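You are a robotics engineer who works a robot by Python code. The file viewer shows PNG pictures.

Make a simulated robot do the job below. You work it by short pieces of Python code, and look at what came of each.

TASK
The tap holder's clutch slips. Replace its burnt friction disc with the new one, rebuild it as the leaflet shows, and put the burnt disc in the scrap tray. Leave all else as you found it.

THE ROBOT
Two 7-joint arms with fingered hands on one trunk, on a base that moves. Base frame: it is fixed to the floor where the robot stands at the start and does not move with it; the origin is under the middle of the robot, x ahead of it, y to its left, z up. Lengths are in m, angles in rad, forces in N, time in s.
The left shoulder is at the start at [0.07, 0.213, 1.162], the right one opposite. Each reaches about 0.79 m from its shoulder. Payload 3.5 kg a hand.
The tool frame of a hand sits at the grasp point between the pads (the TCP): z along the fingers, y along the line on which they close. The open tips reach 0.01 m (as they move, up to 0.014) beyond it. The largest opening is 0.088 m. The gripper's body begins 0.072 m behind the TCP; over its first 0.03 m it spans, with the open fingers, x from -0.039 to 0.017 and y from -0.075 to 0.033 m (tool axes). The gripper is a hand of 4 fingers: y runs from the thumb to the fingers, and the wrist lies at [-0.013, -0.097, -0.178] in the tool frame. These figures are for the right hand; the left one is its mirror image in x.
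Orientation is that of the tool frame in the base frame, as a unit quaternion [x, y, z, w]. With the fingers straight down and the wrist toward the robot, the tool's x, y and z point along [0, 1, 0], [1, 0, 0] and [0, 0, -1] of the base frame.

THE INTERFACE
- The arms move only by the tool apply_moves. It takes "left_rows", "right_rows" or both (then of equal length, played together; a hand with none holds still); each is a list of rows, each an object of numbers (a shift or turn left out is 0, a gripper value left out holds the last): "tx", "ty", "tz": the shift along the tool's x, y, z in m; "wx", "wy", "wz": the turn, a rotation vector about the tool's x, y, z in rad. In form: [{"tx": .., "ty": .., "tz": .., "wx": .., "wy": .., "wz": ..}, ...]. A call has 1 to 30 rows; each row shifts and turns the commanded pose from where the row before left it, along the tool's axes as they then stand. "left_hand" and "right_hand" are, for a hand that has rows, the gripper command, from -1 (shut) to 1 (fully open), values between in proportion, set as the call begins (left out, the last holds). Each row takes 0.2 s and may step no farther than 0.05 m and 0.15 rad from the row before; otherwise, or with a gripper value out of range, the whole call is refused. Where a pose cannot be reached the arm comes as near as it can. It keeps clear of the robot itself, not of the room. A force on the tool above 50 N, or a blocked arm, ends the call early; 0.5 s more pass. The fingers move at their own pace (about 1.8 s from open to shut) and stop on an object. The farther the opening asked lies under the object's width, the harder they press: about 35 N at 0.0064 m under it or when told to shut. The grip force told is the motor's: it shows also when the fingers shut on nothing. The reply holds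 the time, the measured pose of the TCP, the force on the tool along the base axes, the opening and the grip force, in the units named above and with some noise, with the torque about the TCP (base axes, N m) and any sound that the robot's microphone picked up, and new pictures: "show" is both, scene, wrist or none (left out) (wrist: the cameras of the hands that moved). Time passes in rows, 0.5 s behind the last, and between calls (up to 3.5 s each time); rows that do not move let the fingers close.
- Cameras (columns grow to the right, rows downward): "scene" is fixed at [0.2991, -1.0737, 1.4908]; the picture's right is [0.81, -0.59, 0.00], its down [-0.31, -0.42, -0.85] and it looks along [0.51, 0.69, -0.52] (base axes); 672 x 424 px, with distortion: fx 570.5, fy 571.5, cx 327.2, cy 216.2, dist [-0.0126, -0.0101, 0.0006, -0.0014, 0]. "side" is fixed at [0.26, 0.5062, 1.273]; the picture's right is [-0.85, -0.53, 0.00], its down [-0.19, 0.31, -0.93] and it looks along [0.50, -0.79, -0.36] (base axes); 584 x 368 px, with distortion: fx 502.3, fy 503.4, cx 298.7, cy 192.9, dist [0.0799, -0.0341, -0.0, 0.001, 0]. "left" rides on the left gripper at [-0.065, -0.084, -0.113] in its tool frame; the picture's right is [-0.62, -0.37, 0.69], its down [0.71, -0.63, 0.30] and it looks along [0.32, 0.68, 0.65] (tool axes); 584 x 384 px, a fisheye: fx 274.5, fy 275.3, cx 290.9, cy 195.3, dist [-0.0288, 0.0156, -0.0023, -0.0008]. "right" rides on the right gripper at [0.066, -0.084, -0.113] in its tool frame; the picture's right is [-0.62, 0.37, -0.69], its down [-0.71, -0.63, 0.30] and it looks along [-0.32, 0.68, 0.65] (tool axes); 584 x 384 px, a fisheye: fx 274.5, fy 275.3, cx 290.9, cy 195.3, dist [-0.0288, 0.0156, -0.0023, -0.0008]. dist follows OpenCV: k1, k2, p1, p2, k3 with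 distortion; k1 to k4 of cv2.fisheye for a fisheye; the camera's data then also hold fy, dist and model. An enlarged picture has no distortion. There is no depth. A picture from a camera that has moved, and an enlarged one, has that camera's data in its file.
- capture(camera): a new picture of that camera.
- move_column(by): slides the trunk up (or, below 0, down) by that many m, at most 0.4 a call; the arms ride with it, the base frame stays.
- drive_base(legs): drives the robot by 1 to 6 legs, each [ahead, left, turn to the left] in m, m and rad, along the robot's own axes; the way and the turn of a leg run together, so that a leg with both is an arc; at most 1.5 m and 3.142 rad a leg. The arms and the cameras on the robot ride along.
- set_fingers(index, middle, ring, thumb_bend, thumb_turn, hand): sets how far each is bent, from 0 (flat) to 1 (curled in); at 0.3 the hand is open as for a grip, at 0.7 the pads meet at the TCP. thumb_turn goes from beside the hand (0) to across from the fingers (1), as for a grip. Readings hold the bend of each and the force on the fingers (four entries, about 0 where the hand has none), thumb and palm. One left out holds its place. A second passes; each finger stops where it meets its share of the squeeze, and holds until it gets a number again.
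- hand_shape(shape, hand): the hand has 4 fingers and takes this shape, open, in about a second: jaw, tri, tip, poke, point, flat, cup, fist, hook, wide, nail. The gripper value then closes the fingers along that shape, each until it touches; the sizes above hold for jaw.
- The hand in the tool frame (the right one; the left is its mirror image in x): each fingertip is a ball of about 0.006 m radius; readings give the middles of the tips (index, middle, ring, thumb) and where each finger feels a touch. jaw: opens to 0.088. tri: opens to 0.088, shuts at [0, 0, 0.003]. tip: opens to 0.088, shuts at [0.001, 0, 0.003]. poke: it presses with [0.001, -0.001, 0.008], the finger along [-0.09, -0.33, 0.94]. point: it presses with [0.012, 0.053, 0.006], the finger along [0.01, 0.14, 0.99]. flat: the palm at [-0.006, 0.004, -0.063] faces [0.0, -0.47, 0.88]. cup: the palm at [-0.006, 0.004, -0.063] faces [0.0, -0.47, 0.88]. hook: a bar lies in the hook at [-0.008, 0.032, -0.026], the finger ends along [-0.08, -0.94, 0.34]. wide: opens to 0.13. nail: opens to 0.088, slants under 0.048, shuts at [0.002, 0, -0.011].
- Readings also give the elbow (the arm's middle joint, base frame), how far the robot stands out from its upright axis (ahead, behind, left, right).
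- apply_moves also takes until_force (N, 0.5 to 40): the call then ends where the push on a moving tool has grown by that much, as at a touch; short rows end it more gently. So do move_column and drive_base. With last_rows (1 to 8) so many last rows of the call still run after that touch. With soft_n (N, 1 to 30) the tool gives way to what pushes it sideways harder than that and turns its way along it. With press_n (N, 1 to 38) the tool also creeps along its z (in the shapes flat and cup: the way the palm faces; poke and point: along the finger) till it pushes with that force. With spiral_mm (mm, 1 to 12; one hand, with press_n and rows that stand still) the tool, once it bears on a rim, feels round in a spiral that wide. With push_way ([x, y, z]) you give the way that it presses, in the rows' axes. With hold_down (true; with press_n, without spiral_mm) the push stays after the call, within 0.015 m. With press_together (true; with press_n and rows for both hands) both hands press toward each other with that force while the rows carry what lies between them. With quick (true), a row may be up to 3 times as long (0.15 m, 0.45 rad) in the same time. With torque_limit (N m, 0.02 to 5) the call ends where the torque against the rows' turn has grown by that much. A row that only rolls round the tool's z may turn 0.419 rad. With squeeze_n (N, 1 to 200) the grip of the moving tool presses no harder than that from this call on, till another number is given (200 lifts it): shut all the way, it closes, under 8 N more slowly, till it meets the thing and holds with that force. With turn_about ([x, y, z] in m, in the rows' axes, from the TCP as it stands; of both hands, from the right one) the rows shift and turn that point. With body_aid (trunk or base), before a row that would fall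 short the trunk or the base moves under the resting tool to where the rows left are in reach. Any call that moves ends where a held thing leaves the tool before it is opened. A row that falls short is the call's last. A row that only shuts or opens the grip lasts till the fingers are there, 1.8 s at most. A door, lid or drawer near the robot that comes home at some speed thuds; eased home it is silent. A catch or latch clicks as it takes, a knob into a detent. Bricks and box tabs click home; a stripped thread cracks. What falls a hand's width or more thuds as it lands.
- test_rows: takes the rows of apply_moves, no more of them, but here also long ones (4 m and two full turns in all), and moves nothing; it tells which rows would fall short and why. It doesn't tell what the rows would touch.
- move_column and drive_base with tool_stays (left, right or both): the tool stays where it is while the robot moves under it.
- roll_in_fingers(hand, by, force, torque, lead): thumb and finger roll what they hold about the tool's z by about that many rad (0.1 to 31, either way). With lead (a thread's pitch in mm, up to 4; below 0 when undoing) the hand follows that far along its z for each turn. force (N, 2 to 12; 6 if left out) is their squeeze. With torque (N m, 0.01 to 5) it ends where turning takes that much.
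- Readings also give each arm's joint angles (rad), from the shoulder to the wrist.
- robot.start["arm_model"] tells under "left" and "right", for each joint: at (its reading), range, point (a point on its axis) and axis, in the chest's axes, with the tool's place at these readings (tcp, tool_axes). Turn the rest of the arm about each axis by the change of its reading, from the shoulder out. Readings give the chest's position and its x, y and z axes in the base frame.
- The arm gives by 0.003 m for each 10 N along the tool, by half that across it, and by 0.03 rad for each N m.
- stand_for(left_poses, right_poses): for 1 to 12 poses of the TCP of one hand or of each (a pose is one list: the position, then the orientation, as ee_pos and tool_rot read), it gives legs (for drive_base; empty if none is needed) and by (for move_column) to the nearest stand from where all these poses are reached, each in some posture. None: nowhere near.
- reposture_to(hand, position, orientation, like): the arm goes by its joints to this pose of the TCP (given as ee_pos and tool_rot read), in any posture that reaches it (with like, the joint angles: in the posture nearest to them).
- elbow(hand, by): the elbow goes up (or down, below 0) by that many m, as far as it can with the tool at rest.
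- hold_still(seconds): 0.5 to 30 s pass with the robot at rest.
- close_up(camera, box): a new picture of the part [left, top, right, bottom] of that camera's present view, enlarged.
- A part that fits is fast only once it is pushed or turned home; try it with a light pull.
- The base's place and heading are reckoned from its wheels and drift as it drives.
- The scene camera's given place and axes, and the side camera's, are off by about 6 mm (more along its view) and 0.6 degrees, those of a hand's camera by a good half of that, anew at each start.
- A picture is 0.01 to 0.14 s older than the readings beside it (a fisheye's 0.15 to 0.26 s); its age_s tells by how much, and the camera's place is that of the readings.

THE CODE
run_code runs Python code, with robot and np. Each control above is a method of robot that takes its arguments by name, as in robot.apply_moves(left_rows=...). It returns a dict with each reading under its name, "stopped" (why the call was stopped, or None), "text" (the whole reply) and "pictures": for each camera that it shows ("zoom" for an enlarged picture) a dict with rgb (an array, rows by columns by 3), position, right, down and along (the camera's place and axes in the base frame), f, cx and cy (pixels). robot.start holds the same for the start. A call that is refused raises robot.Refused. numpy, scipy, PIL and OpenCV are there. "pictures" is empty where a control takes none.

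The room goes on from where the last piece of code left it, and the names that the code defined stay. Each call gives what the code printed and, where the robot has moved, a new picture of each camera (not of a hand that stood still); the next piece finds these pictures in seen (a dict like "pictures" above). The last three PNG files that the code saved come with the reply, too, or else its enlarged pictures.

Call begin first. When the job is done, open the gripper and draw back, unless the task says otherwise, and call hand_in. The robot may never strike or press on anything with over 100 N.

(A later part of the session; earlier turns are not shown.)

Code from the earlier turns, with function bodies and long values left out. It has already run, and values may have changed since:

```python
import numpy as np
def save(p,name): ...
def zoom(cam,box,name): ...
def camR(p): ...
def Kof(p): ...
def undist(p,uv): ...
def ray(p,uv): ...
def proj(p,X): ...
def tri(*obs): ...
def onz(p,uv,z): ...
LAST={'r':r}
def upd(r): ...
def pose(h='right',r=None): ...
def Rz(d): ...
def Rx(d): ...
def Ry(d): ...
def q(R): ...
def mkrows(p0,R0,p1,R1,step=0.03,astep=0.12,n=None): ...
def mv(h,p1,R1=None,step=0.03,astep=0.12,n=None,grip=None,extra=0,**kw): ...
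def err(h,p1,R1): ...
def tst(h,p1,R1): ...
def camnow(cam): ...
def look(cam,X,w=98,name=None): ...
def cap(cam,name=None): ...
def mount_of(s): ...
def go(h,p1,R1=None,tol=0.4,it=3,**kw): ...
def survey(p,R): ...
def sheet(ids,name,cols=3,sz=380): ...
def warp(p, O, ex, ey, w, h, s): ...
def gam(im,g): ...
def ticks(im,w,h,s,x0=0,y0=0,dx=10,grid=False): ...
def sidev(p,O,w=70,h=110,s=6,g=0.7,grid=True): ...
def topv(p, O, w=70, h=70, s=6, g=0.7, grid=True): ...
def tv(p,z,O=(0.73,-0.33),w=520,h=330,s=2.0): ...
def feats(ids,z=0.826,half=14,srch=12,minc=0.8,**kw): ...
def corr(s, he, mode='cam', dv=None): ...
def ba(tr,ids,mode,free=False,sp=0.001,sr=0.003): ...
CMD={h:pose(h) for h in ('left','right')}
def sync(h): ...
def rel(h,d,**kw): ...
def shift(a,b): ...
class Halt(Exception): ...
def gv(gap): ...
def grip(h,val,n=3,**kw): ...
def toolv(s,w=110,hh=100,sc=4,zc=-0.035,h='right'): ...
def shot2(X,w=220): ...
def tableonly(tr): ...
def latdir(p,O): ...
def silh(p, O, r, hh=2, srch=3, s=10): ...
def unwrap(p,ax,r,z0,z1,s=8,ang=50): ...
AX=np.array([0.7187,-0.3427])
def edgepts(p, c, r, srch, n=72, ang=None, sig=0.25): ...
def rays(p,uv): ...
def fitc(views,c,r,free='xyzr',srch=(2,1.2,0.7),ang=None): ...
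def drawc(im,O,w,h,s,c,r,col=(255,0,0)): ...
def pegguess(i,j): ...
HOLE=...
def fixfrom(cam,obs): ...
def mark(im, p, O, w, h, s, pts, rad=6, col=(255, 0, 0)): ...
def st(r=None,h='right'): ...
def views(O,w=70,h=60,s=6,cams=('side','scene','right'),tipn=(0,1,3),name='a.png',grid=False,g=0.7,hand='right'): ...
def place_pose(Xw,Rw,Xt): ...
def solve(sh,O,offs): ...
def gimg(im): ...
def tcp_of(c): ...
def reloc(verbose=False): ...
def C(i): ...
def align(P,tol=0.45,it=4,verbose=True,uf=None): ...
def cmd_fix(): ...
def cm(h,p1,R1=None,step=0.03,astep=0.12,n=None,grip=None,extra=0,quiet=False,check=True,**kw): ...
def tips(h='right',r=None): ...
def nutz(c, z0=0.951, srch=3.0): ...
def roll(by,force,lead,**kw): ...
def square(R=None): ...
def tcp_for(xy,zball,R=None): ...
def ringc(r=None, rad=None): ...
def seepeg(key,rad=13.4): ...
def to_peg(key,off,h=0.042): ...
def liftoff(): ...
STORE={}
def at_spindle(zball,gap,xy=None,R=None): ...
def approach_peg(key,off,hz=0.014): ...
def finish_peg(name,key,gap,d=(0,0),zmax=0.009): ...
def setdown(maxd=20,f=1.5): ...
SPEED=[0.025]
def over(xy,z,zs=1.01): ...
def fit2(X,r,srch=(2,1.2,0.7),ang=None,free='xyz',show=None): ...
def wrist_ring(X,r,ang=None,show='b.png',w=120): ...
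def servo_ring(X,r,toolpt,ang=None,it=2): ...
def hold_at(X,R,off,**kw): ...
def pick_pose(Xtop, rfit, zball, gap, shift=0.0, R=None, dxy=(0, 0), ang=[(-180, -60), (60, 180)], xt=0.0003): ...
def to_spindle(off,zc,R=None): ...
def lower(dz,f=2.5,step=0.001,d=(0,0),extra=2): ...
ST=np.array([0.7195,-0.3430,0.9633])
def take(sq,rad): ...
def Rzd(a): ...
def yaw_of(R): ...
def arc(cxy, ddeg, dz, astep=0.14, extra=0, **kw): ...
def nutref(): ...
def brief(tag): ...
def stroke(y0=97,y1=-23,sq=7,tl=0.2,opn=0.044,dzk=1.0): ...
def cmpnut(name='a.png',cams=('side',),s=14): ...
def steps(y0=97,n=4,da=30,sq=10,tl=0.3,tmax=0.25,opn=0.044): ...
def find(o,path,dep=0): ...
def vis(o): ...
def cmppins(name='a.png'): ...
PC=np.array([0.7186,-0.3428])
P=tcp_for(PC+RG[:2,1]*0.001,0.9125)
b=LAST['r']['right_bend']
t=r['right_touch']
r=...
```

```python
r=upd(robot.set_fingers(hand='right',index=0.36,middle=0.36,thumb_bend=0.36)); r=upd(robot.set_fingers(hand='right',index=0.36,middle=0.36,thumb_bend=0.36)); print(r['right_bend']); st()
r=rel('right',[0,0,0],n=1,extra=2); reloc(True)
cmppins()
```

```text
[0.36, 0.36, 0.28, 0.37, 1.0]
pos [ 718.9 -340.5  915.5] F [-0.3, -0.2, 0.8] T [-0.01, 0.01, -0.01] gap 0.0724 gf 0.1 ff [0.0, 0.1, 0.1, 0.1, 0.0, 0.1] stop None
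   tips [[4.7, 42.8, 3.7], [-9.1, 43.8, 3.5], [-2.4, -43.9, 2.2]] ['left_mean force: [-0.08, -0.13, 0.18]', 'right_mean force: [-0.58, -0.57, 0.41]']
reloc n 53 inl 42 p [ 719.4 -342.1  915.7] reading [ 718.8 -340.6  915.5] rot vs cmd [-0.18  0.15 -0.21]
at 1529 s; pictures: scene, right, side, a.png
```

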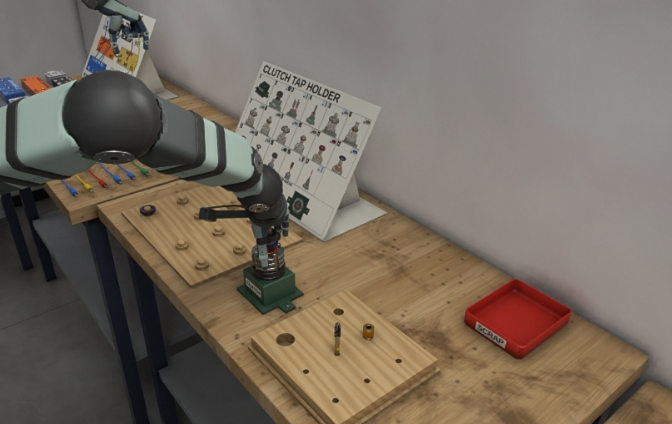

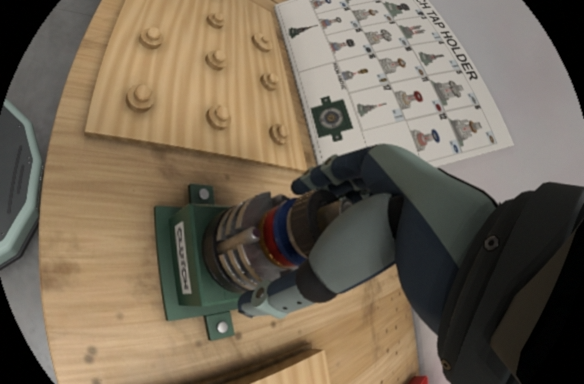

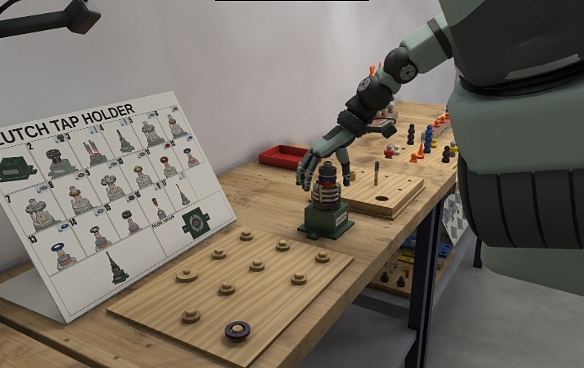

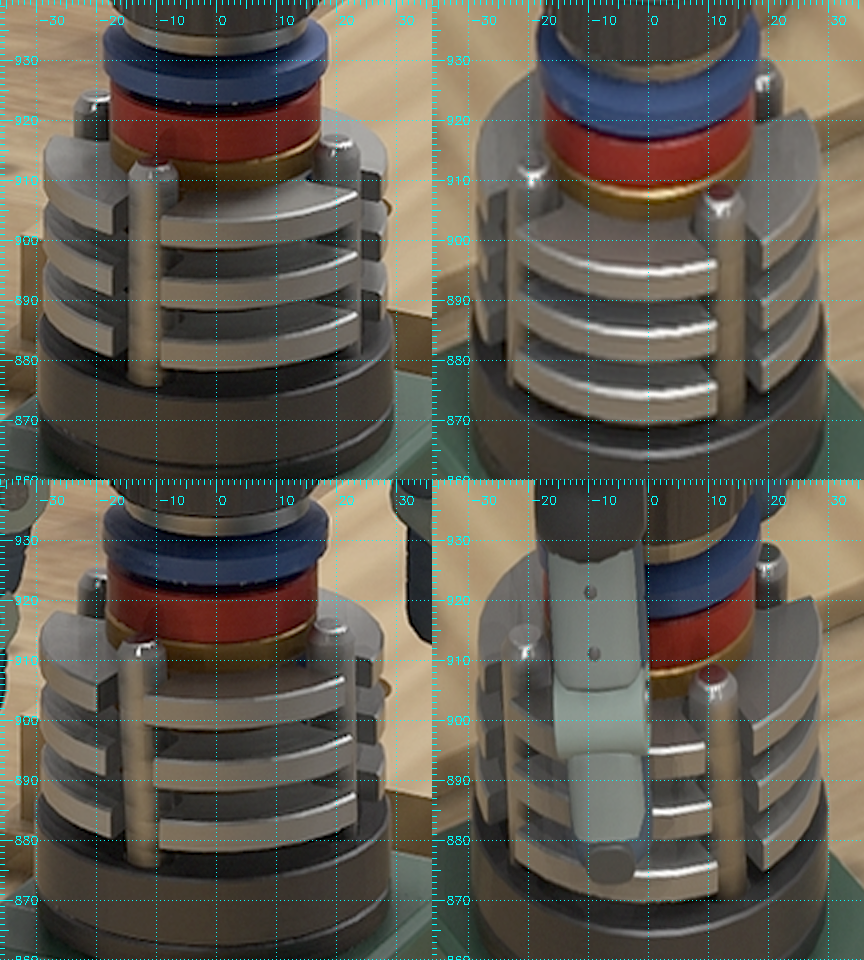

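```python
arc(PC,-6,0,extra=2); rel('right',[-0.6,-0.4,0],n=1,extra=2)
r=upd(robot.set_fingers(hand='right',index=0.53,middle=0.53,thumb_bend=0.51)); print(r['right_bend']); st()
r=upd(robot.hold_still(seconds=0.6)); st()
t=r['right_touch']
if all(t[i] is not None for i in(0,1,3)):
    r=arc(PC,8,0,astep=0.03,torque_limit=0.4,extra=3); brief('turn'); print(r['right_touch'])
for k in range(2): r=upd(robot.set_fingers(hand='right',index=0.36,middle=0.36,thumb_bend=0.36))
print(r['right_bend']); st()
cmppins()
```

```text
[0.48, 0.51, 0.28, 0.45, 1.0]
pos [ 720.  -340.6  916.6] F [3.6, -0.5, 1.9] T [0.04, -0.18, -0.04] gap 0.0467 gf 0.0 ff [0.0, 0.1, 0.0, 0.0, 0.1, 0.1] stop None
   tips [[5.9, 28.8, 3.9], [-10.5, 27.5, 4.9], [-0.6, -31.8, 3.3]] ['left_mean force: [0.05, -0.31, -0.04]', 'right_mean force: [1.21, -0.53, 0.13]']
pos [ 719.2 -340.5  916. ] F [4.4, -0.5, 3.6] T [0.15, -0.26, -0.03] gap 0.0463 gf 0.1 ff [0.1, 0.0, 0.1, 0.0, 0.0, 0.1] stop None
   tips [[6.0, 28.3, 3.7], [-9.1, 27.0, 3.4], [-1.4, -32.7, 2.9]] ['left_mean force: [-0.2, 0.01, 0.15]', 'right_mean force: [3.38, -0.29, 2.38]']
Traceback (most recent call last):
  File "code158", line 5, in <module>
    t=r['right_touch']
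      ~^^^^^^^^^^^^^^^
KeyError: 'right_touch'
at 1533 s; pictures: scene, right, side
```

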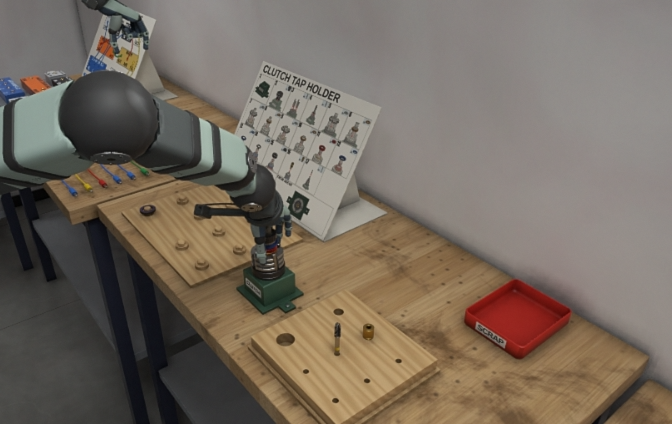

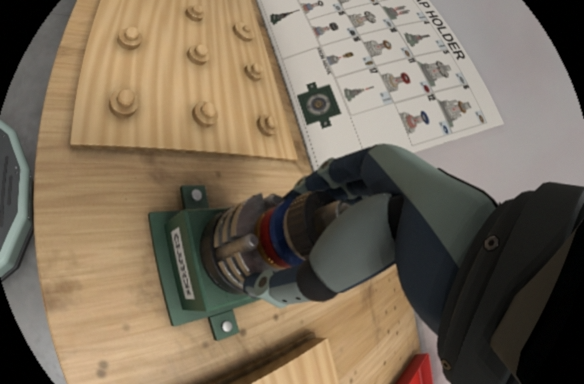

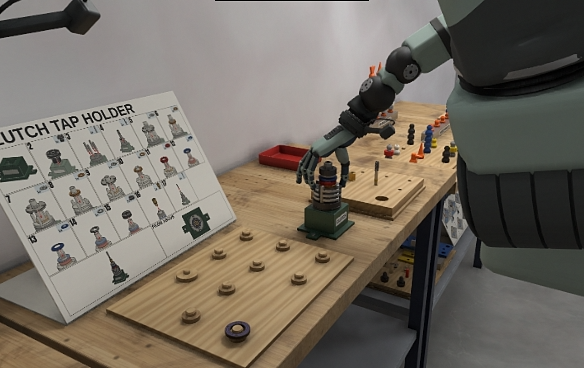

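```python
r=upd(robot.hold_still(seconds=0.6)); st(); print(r['right_bend']); reloc(True)
sh=views([*AX,0.915],96,60,4.8,grid=True,tipn=(0,1,2,3))
```

```text
pos [ 718.7 -339.9  916.3] F [2.9, 0.3, 2.1] T [-0.02, 0.01, 0.01] gap 0.0463 gf 2.4 ff [1.9, 1.0, 0.1, 0.1, 3.0, 0.0] stop None
   tips [[5.0, 27.8, 3.0], [-9.8, 26.8, 4.8], [-0.6, -31.6, 3.2]] ['left_mean force: [-0.06, -0.22, -0.28]', 'right_mean force: [3.35, -0.23, 1.37]', 'right_touch: [[0.0051, 0.0267, 0.0029], [-0.0088, 0.0253, 0.0034], -, [-0.0007, -0.0297, 0.0027]]']
[0.5, 0.51, 0.28, 0.46, 1.0]
reloc n 52 inl 41 p [ 719.3 -342.3  916.2] reading [ 718.7 -339.9  916.3] rot vs cmd [-0.04  0.06 -0.09]
at 1538 s; pictures: scene, side, a.png
```

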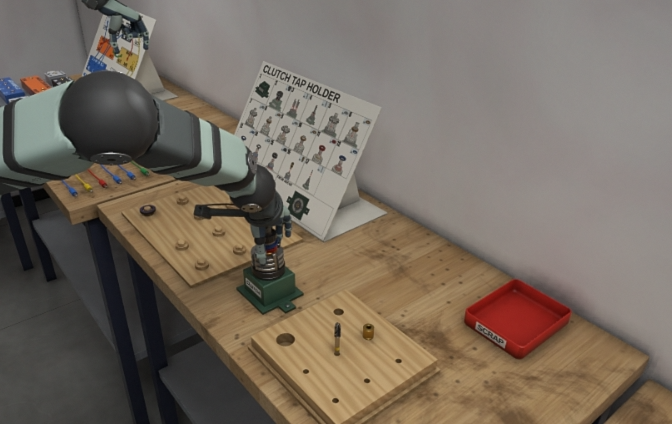

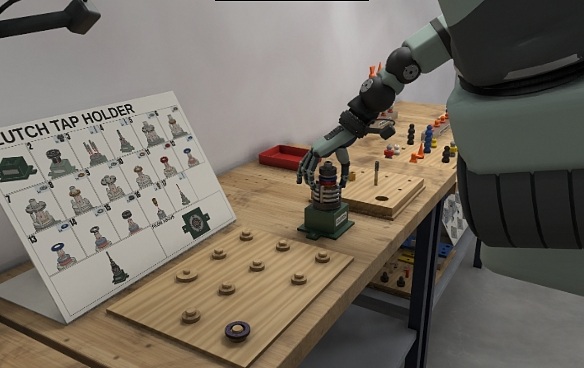

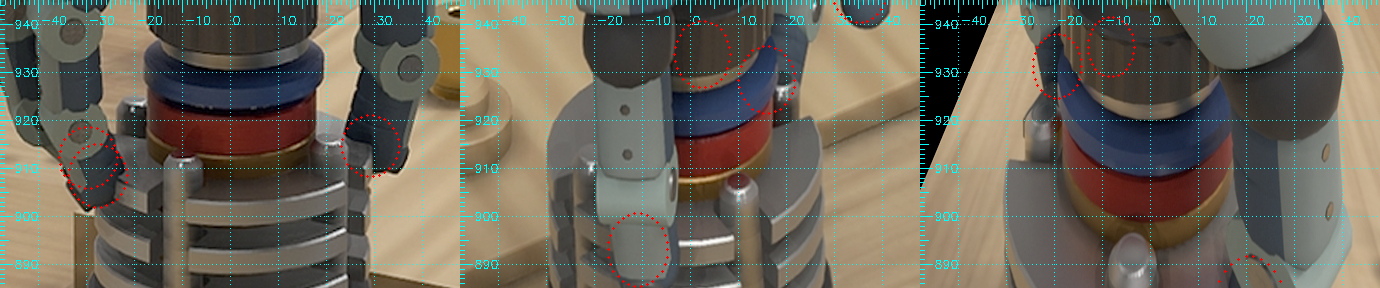

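```python
r=arc(PC,7,0,astep=0.03,extra=3); brief('turn'); print(r.get('right_touch'))
for k in range(2): r=upd(robot.set_fingers(hand='right',index=0.36,middle=0.36,thumb_bend=0.36))
print(r['right_bend']); st()
cmppins()
```

```text
turn yaw 49 p [ 718.7 -342.1  916.5] F [2.59, -0.34, 0.85] T [0.12, -0.19, -0.01] ff [0.0, 0.0, 0.0, 0.0, 0.0, 0.0] gap 0.0459 elb [0.4495, -0.5145, 1.278] None
None
[0.36, 0.36, 0.28, 0.36, 0.99]
pos [ 718.7 -341.   915.1] F [0.1, 0.6, 0.6] T [-0.02, -0.02, -0.01] gap 0.0715 gf 0.1 ff [0.0, 0.0, 0.0, 0.0, 0.0, 0.0] stop None
   tips [[5.0, 42.8, 3.2], [-8.2, 43.8, 2.5], [-3.1, -44.2, 1.7]] ['left_mean force: [0.12, 0.09, -0.25]', 'right_mean force: [0.14, 0.27, -0.04]']
at 1546 s; pictures: scene, right, side, a.png
```

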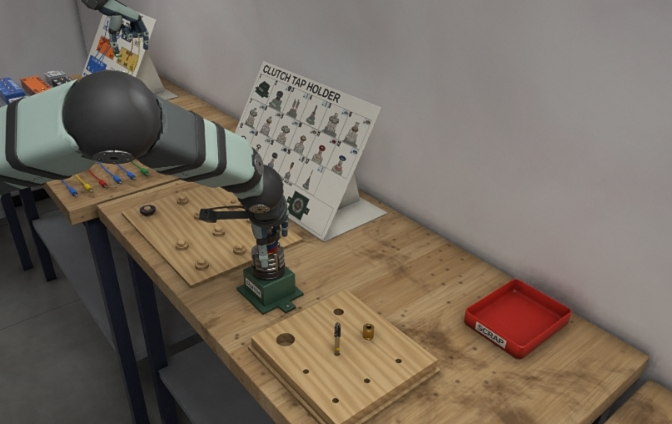

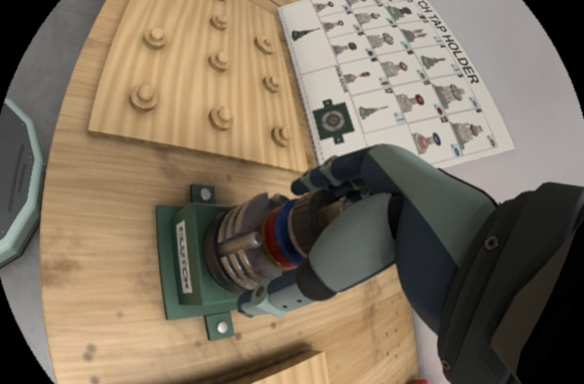

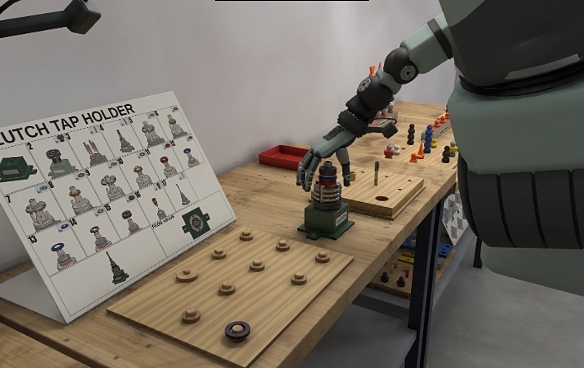

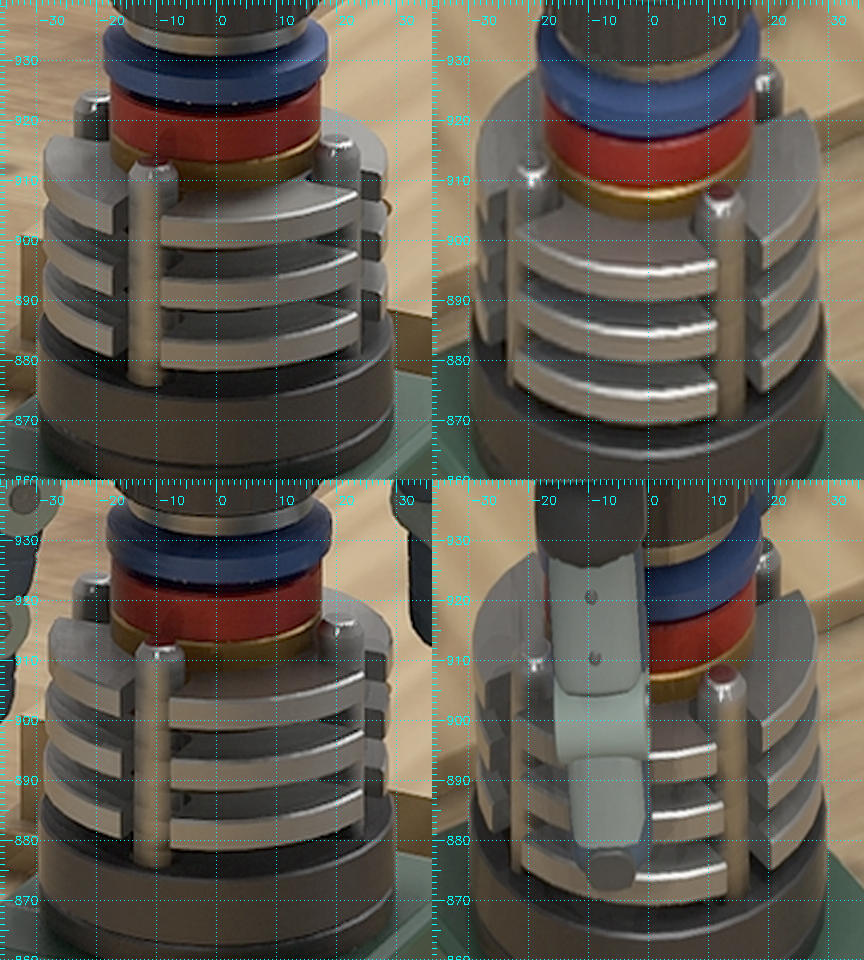

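```python
arc(PC,47-yaw_of(CMD['right'][1]),0,extra=1)
rel('right',[0,0,40],step=0.004,until_force=3); rel('right',[0,0,60],step=0.01,extra=3); print(cmd_fix())
cmpnut('b.png',cams=('side',),s=12); cmppins('c.png')
print(HOLE, STORE)
sh=views([*HOLE['collet'],0.858],50,44,8,grid=True,cams=('side','scene'))
```

```text
[ 0.719  -0.3422  1.0145]
{'spindle': array([ 0.7681, -0.4849]), 'collet': array([ 0.7703, -0.5594]), 'big': array([ 0.6589, -0.4884]), 'a': array([ 0.7059, -0.5615]), 'b': array([ 0.6464, -0.5633]), 'c': array([ 0.7725, -0.6289])} {'washer': ((0, 1), array([ 0.7295, -0.0297,  0.8424])), 'upper': ((1, 0), array([ 0.8198, -0.1148,  0.84  ])), 'lower': ((1, -1), array([ 0.8208, -0.1982,  0.8395])), 'red': ((0, 0), array([ 0.7342, -0.1153,  0.8451])), 'plate9': ((0, -1), array([ 0.7342, -0.2   ,  0.8428])), 'plate7': ((-1, -1), array([ 0.6477, -0.2022,  0.8412])), 'plate5': ((-1, 0), array([ 0.6488, -0.1127,  0.8424])), 'burnt': ((-1, 2), None)}
at 1552 s; pictures: scene, right, side, b.png, c.png, a.png
```

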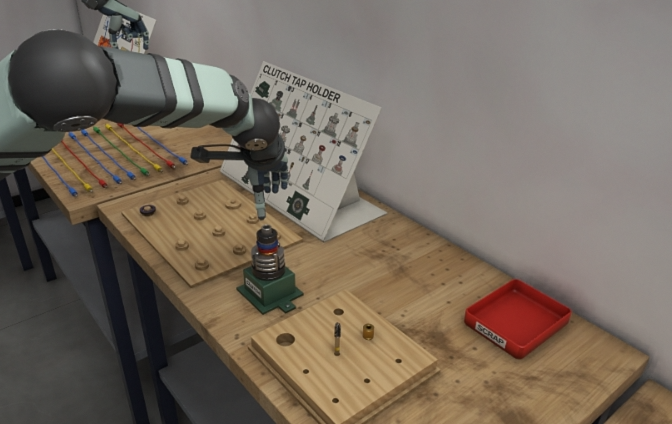

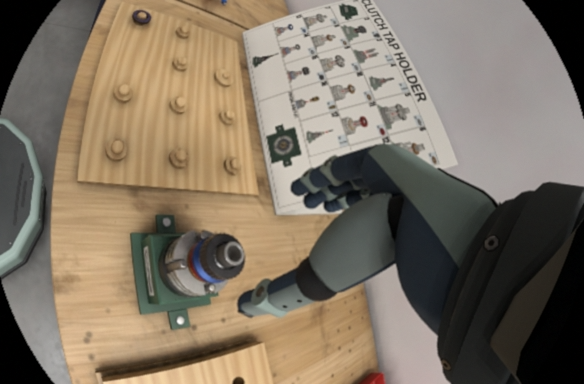

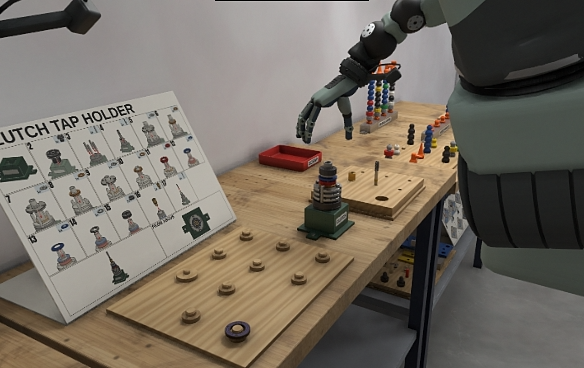

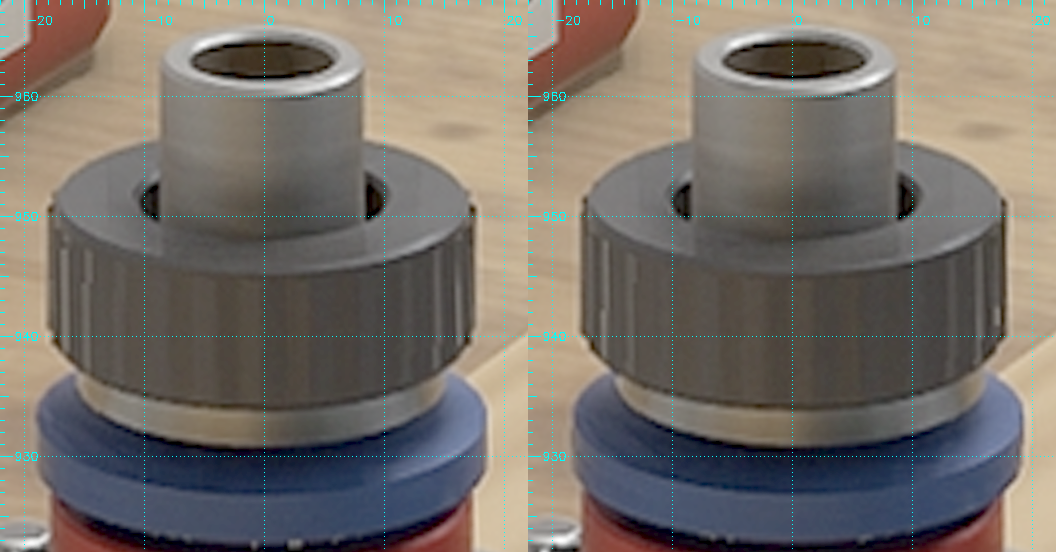

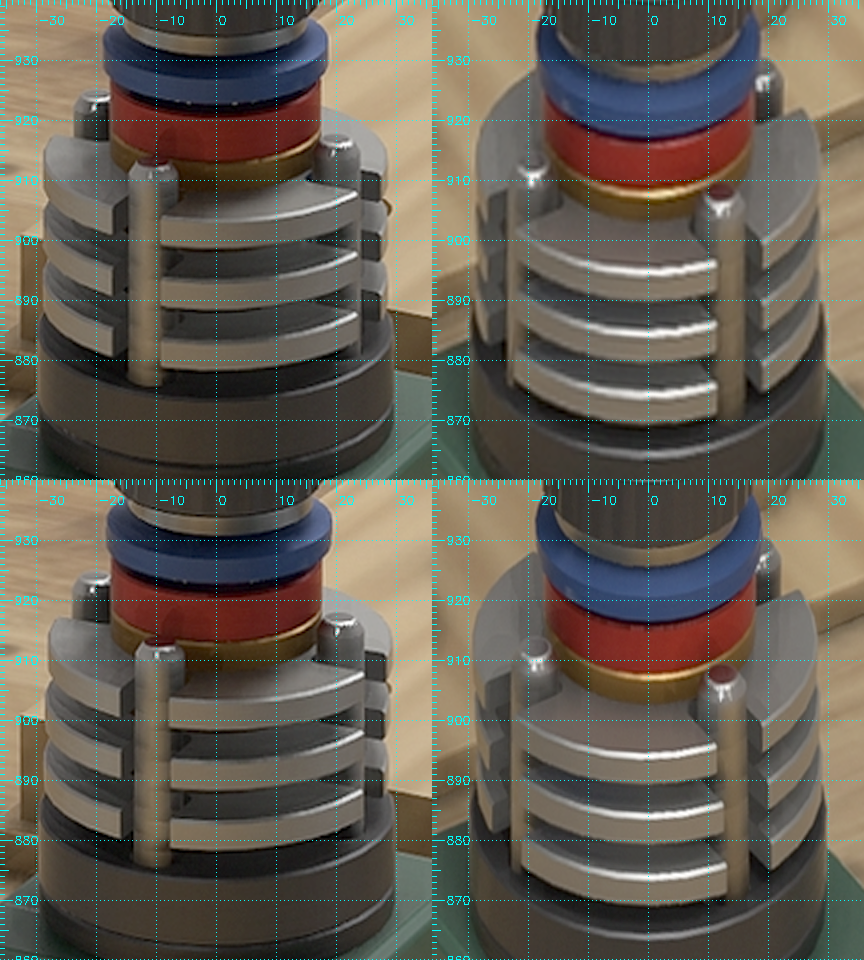

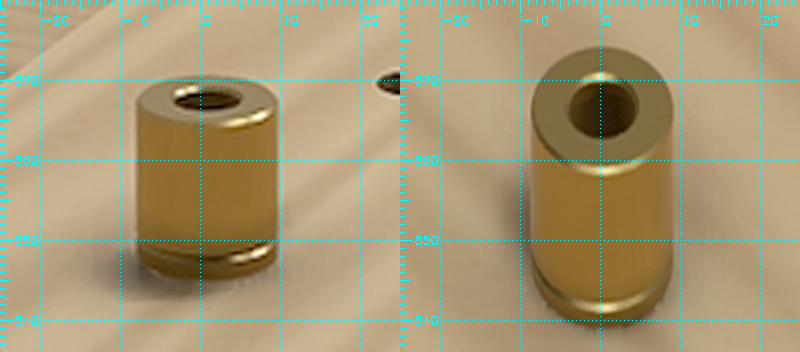

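```python
d=solve(sh,[*HOLE['collet'],0.858],[0.8,0.2]); D=np.array([*(HOLE['collet']+d/1000),0.8672]); print(D)
r=upd(robot.hand_shape(shape='tri',hand='right')); upd(robot.hold_still(seconds=1.5)); grip('right',gv(0.034),n=8); st(); print(LAST['r']['right_bend'],LAST['r']['right_shape'])
SPEED[0]=0.025
sh=pick_pose(D,8.8,0.860,0.032,shift=0.0,xt=0.0003,ang=[(-100,180)])
```

```text
offset [-0.49 -0.83] res [-0. -0.]
[ 0.7698 -0.5602  0.8672]
pos [ 717.6 -340.4 1015.3] F [0.5, -0.3, 1.1] T [-0.01, -0.04, 0.02] gap 0.0345 gf 0.1 ff [0.0, 0.0, 0.0, 0.1, 0.0, 0.0] stop None
   tips [[7.2, 22.3, 3.6], [-8.1, 22.4, 2.6], [0.1, -22.9, 2.2]] ['left_mean force: [0.03, 0.05, -0.11]', 'right_mean force: [-0.02, -0.18, -0.06]']
[0.55, 0.55, 0.95, 0.54, 1.0] tri
ring [ 768.5 -560.7  867.2] fr 0.92 d [  0.4  -0.9 -10.4]
ring [ 768.9 -561.8  867.2] fr 0.85 d [ -0.4  -0.3 -11. ]
z 862.6 want 863.1 part in tool [ 0.7 -0.4 -4.6] 0.79
pos [ 769.6 -561.9  863.9] F [0.9, 0.1, -0.4] T [-0.01, 0.02, 0.02] gap 0.0328 gf 0.0 ff [0.0, 0.1, 0.0, 0.1, 0.0, 0.1] stop None
   tips [[7.2, 22.3, 3.6], [-8.5, 20.4, 2.7], [0.3, -21.5, 1.7]] ['left_mean force: [0.12, -0.19, 0.13]', 'right_mean force: [-0.03, 0.12, -0.29]']
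at 1567 s; pictures: scene, right, side, b.png, a.png
```

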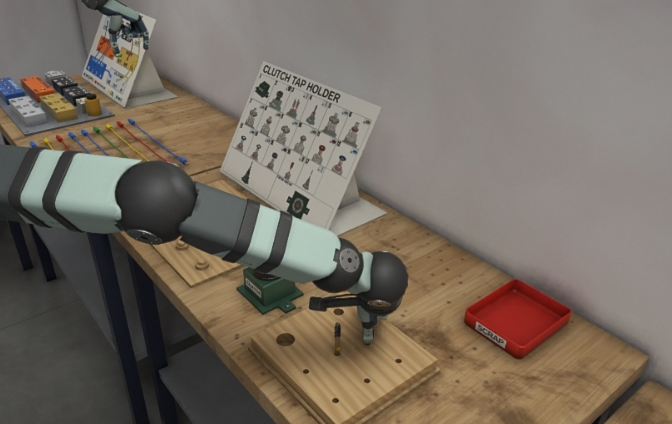

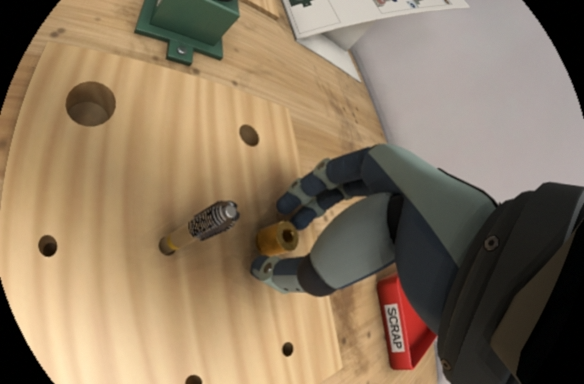

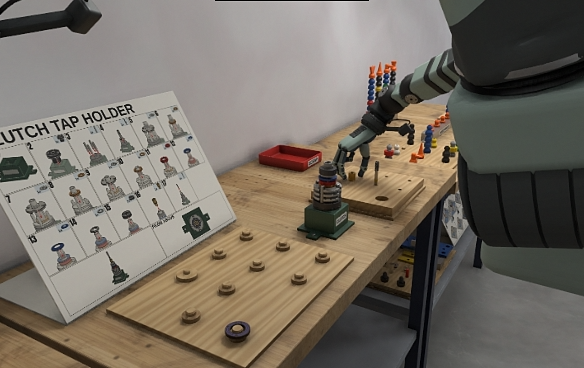

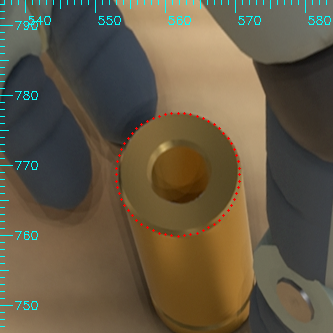

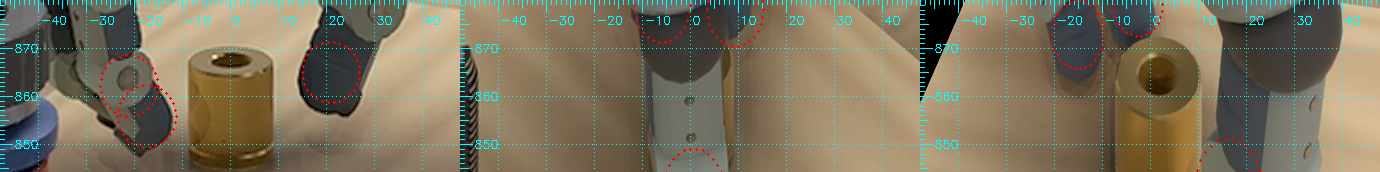

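```python
print(LAST['r']['right_elbow'])
r=grip('right',-1,n=8,squeeze_n=6); st()
r=rel('right',[0,0,22],step=0.002,until_force=3,extra=3); st()
off=ringc(rad=9); print(off)
sh=views([*D[:2],0.876],60,50,7,grid=True)
```

```text
[0.4724, -0.5225, 1.1744]
pos [ 769.6 -562.   864. ] F [0.2, 0.3, 0.2] T [0.0, -0.02, 0.0] gap 0.012 gf 6.0 ff [2.5, 3.2, 0.1, 0.0, 5.2, 0.0] stop None
   tips [[7.3, 10.7, 2.3], [-7.0, 9.6, 3.1], [0.7, -13.0, 1.9]] ['left_mean force: [-0.11, -0.16, 0.06]', 'right_mean force: [-0.03, 0.05, 0.05]', 'right_touch: [[0.0043, 0.0077, 0.0012], [-0.0054, 0.0071, 0.0028], -, [0.0005, -0.0093, 0.0017]]']
pos [ 768.3 -560.2  885. ] F [0.5, -0.6, -0.5] T [0.0, 0.01, 0.01] gap 0.0109 gf 5.9 ff [2.4, 3.6, 0.0, 0.0, 5.3, 0.1] stop None
   tips [[7.3, 10.7, 2.3], [-7.0, 9.6, 3.1], [0.7, -13.0, 1.9]] ['left_mean force: [0.09, 0.0, 0.02]', 'right_mean force: [0.12, 0.04, -0.64]', 'right_touch: [[0.0047, 0.0065, 0.003], [-0.005, 0.0073, 0.0019], -, [0.001, -0.0088, 0.0035]]']
touch [[5.0, 7.3, 2.6], [-5.1, 6.7, 2.9], [0.9, -9.4, 3.4]] centre 0.4 -0.5 res [-0. -0. -0.]
[ 0.0004 -0.0005  0.003 ]
at 1574 s; pictures: scene, right, side, a.png
```

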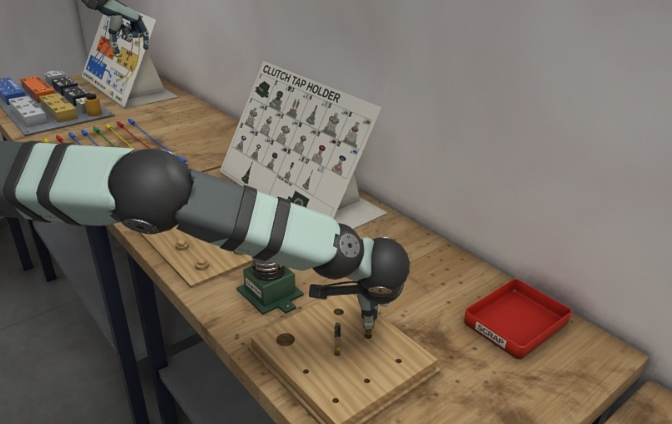

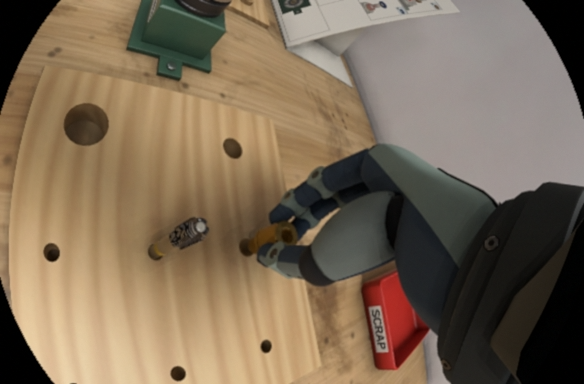

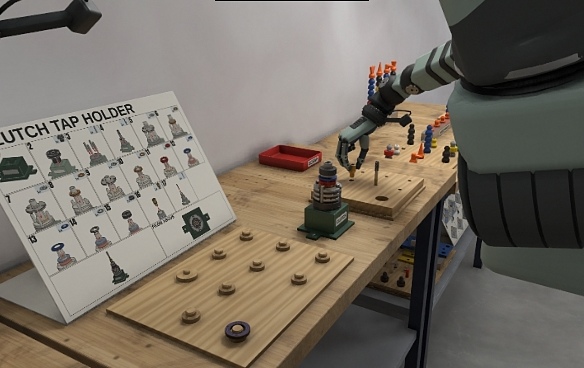

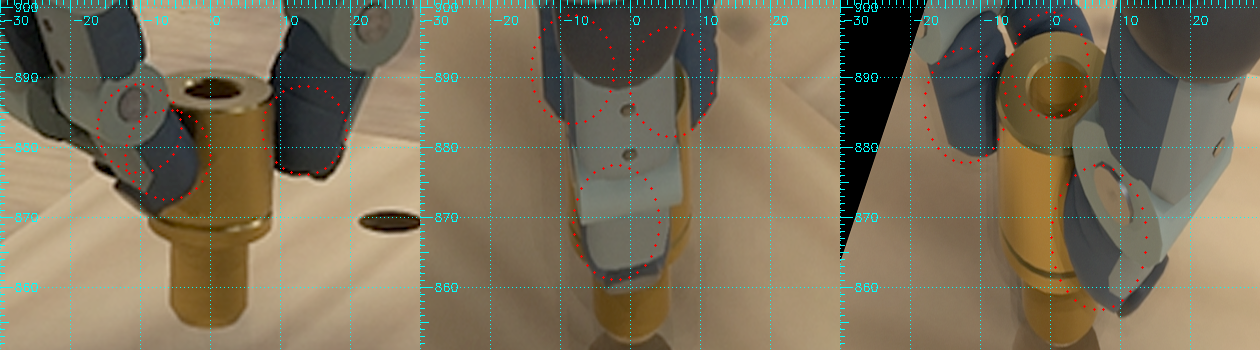

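```python
SPEED[0]=0.02
to_spindle(off,0.9935)
sh=views([*ST[:2],0.972],44,56,9,grid=True); st()
```

```text
aligned [ 720.3 -342.6  997. ] err [-0.2 -0.3 -0.5] n 75 it 3
pos [ 719.5 -341.4  996.7] F [-0.2, -0.4, -0.9] T [0.01, 0.0, -0.01] gap 0.0113 gf 6.2 ff [3.1, 2.6, 0.1, 0.0, 5.3, 0.0] stop None
   tips [[7.5, 10.9, 2.7], [-7.9, 10.9, 3.3], [0.3, -13.1, 1.8]] ['left_mean force: [-0.02, 0.17, 0.09]', 'right_mean force: [0.28, -0.29, -0.62]', 'right_touch: [[0.0048, 0.0071, 0.003], [-0.0061, 0.0073, 0.0035], -, [0.0014, -0.0081, 0.002]]']
at 1586 s; pictures: scene, right, side, a.png
```

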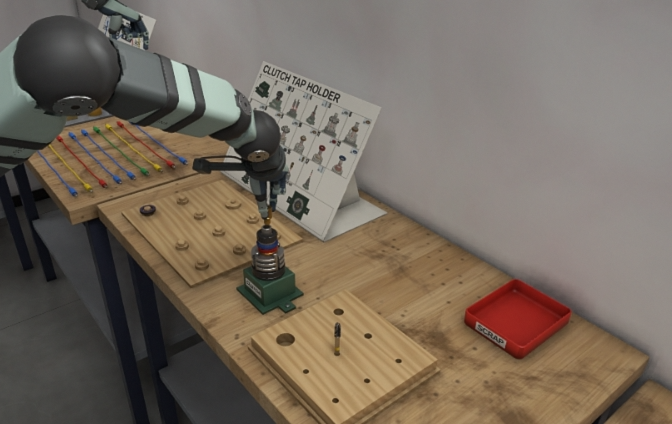

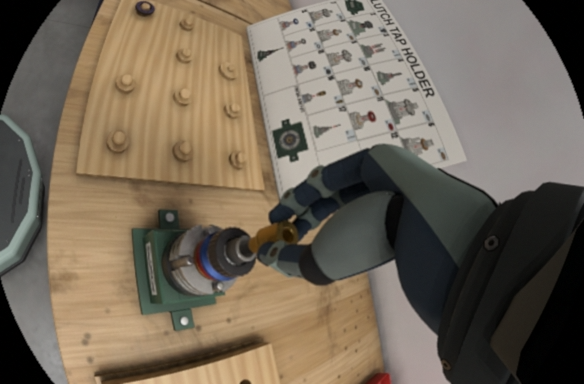

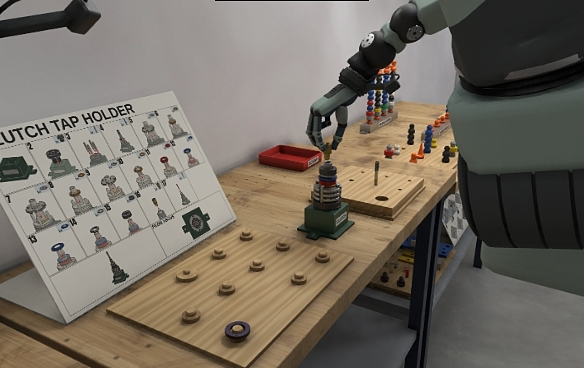

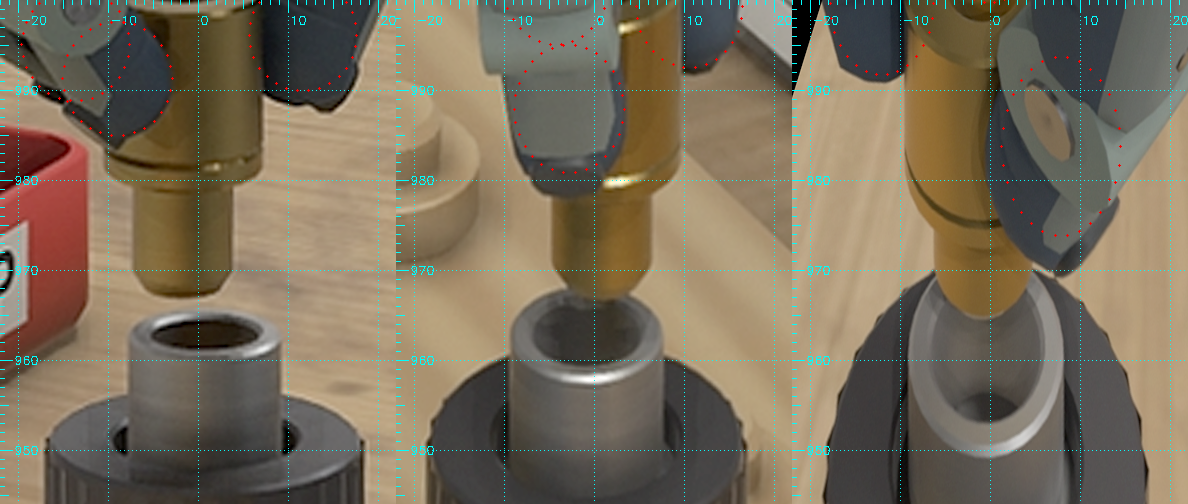

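```python
d=solve(sh,[*ST[:2],0.972],[-2.4,1.7,-0.1])
rel('right',[-d[0],-d[1],-3],n=2,extra=3); reloc(True)
sh=views([*ST[:2],0.968],36,36,12,grid=True); st()
```

```text
offset [2.36 0.62] res [ 0.03  0.04 -0.04]
reloc n 101 inl 76 p [ 717.6 -343.9  994. ] reading [ 717.8 -344.3  995.1] rot vs cmd [-0.11 -0.13 -0.11]
pos [ 717.8 -344.3  995.1] F [0.3, -0.3, 0.3] T [0.0, 0.02, 0.0] gap 0.0115 gf 5.8 ff [3.1, 3.4, 0.0, 0.0, 5.8, 0.0] stop None
   tips [[8.1, 9.6, 2.4], [-7.9, 10.9, 3.3], [0.0, -11.8, 2.1]] ['left_mean force: [-0.26, -0.2, -0.2]', 'right_mean force: [-0.04, -0.09, -0.6]', 'right_touch: [[0.0052, 0.0065, 0.0035], [-0.006, 0.0077, 0.0032], -, [0.0004, -0.0082, 0.0023]]']
at 1587 s; pictures: scene, side, a.png
```

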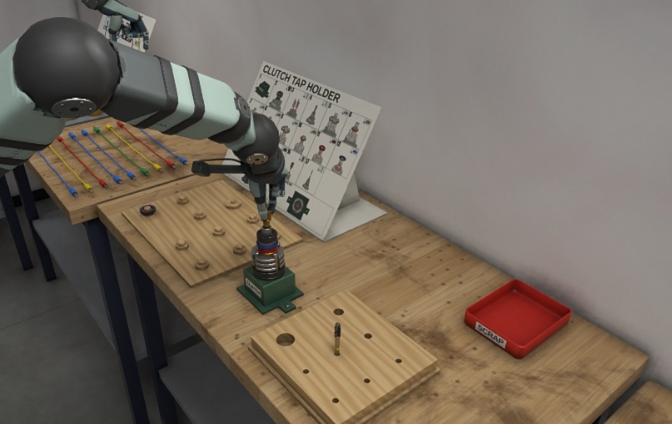

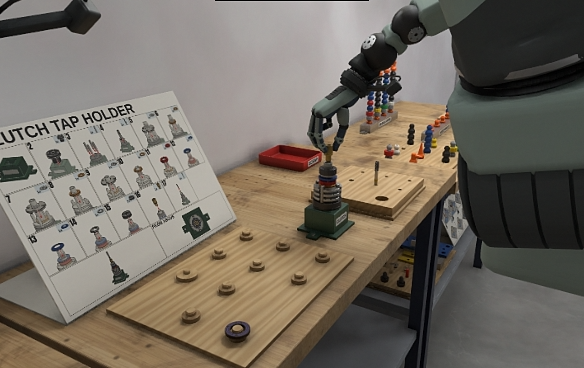

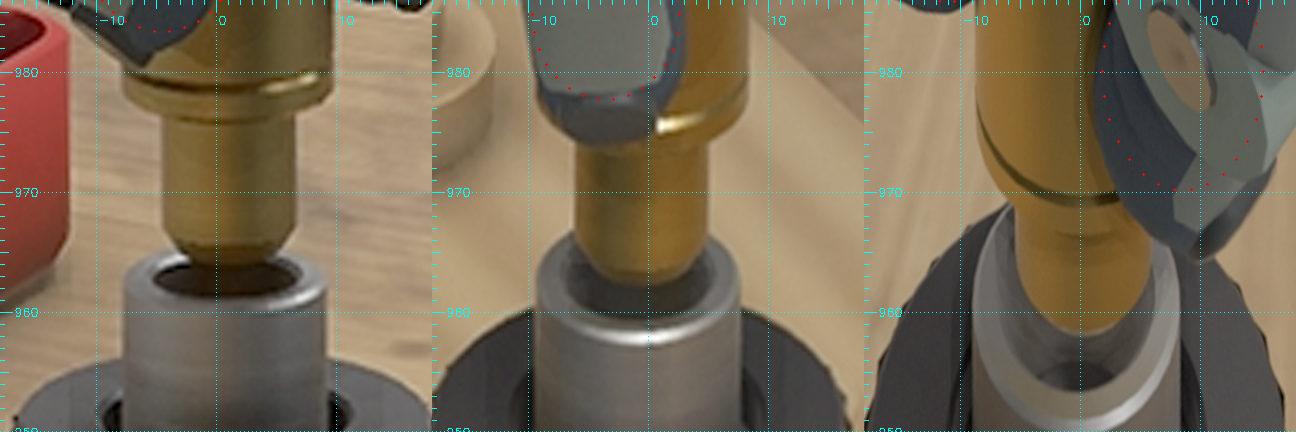

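```python
rel('right',[-0.1,0.4,0],n=1,extra=1)
r,p=lower(15,f=3,step=0.0006); st()
sh=views([*ST[:2],0.968],44,44,9,grid=True)
```

```text
lower 15 -> [ 718.7 -342.7  979.3] F [0.07, -0.44, 0.0] stop None touch [[0.005, 0.0069, 0.0032], [-0.0053, 0.0071, 0.0032], None, [0.0006, -0.0084, 0.0026]]
pos [ 717.7 -342.1  980.2] F [0.0, -1.0, 1.5] T [0.02, -0.02, 0.0] gap 0.0105 gf 6.1 ff [2.6, 3.3, 0.0, 0.0, 5.7, 0.0] stop None
   tips [[7.1, 10.2, 2.9], [-7.5, 10.0, 2.6], [-0.2, -12.4, 3.5]] ['left_mean force: [0.0, -0.22, 0.49]', 'right_mean force: [0.07, -0.44, 0.0]', 'right_touch: [[0.005, 0.0069, 0.0032], [-0.0053, 0.0071, 0.0032], -, [0.0006, -0.0084, 0.0026]]']
at 1594 s; pictures: scene, right, side, a.png
```

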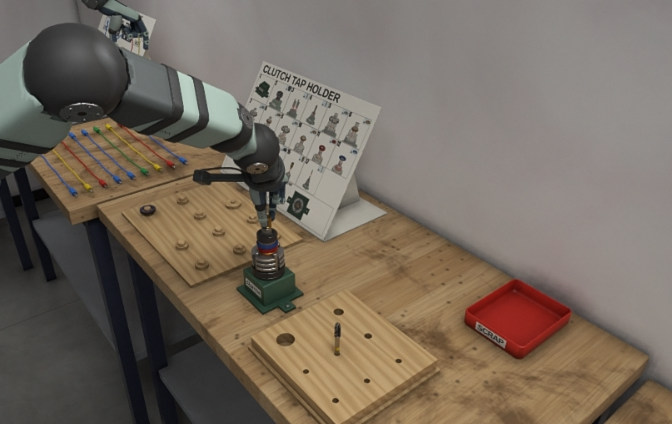

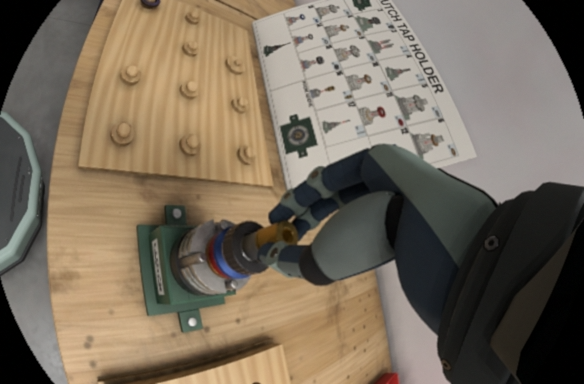

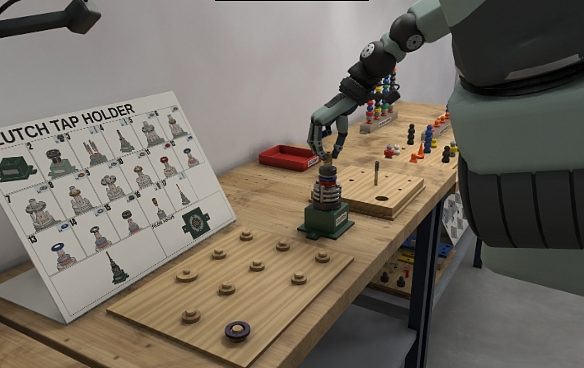

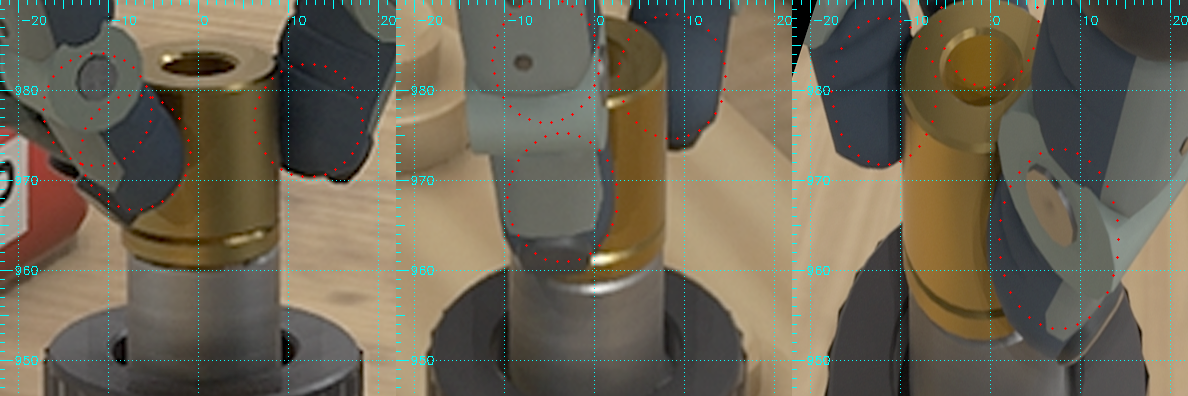

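```python
for k in range(4):
    r=rel('right',[0,0,-1.5],step=0.0005,until_force=9,quiet=True,extra=2); st()
    print([l for l in r['text'].split('\n') if 'sound' in l or 'heard' in l or 'click' in l])
    if r['stopped'] or r['right_ft_force'][2]>10: break
sh=views([*ST[:2],0.968],44,44,9,grid=True)
```

```text
['heard: snap']
pos [ 718.3 -342.1  977.9] F [-0.5, -1.1, 3.3] T [0.01, 0.01, 0.01] gap 0.0105 gf 5.6 ff [2.6, 3.6, 0.0, 0.0, 6.7, 0.0] stop None
   tips [[7.1, 10.2, 2.9], [-7.5, 10.0, 2.6], [-0.2, -12.4, 3.5]] ['left_mean force: [-0.03, -0.2, -0.13]', 'right_mean force: [-0.39, -1.72, 3.52]', 'right_touch: [[0.0053, 0.0072, 0.0029], [-0.005, 0.007, 0.0026], -, [-0.0005, -0.0089, 0.0029]]', 'heard: snap']
['heard: snap']
pos [ 718.2 -341.7  977.4] F [0.1, -1.3, 4.6] T [-0.03, 0.0, 0.0] gap 0.0107 gf 5.7 ff [2.5, 4.2, 0.0, 0.1, 6.9, 0.1] stop None
   tips [[7.1, 10.2, 2.9], [-7.5, 10.0, 2.6], [-0.2, -12.4, 3.5]] ['left_mean force: [-0.2, -0.39, -0.18]', 'right_mean force: [-0.15, -1.6, 4.9]', 'right_touch: [[0.0052, 0.0066, 0.0021], [-0.0045, 0.0072, 0.0035], -, [0.0003, -0.0091, 0.0031]]']
[]
pos [ 719.1 -341.1  977.2] F [0.1, -1.7, 7.1] T [-0.03, -0.01, 0.03] gap 0.0128 gf 5.8 ff [3.2, 4.8, 0.1, 0.0, 7.2, 0.0] stop None
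   tips [[7.1, 10.2, 2.9], [-7.5, 10.0, 2.6], [0.9, -12.9, 2.1]] ['left_mean force: [-0.27, 0.05, -0.18]', 'right_mean force: [1.08, -1.91, 6.86]', 'right_touch: [[0.0036, 0.0062, 0.0027], [-0.005, 0.0072, 0.0032], -, [0.0, -0.0094, 0.0026]]']
[]
pos [ 717.4 -341.6  977.3] F [-0.4, -0.9, 7.5] T [0.04, -0.02, 0.0] gap 0.0137 gf 5.8 ff [3.1, 4.3, 0.0, 0.1, 7.3, 0.0] stop None
   tips [[7.1, 10.2, 2.9], [-7.5, 9.3, 2.7], [-0.1, -12.7, 2.6]] ['left_mean force: [-0.35, -0.07, 0.2]', 'right_mean force: [-0.6, -1.15, 7.59]', 'right_touch: [[0.0046, 0.0068, 0.0025], [-0.0051, 0.007, 0.0034], -, [-0.0006, -0.0086, 0.0022]]']
[]
at 1599 s; pictures: scene, right, side, a.png
```

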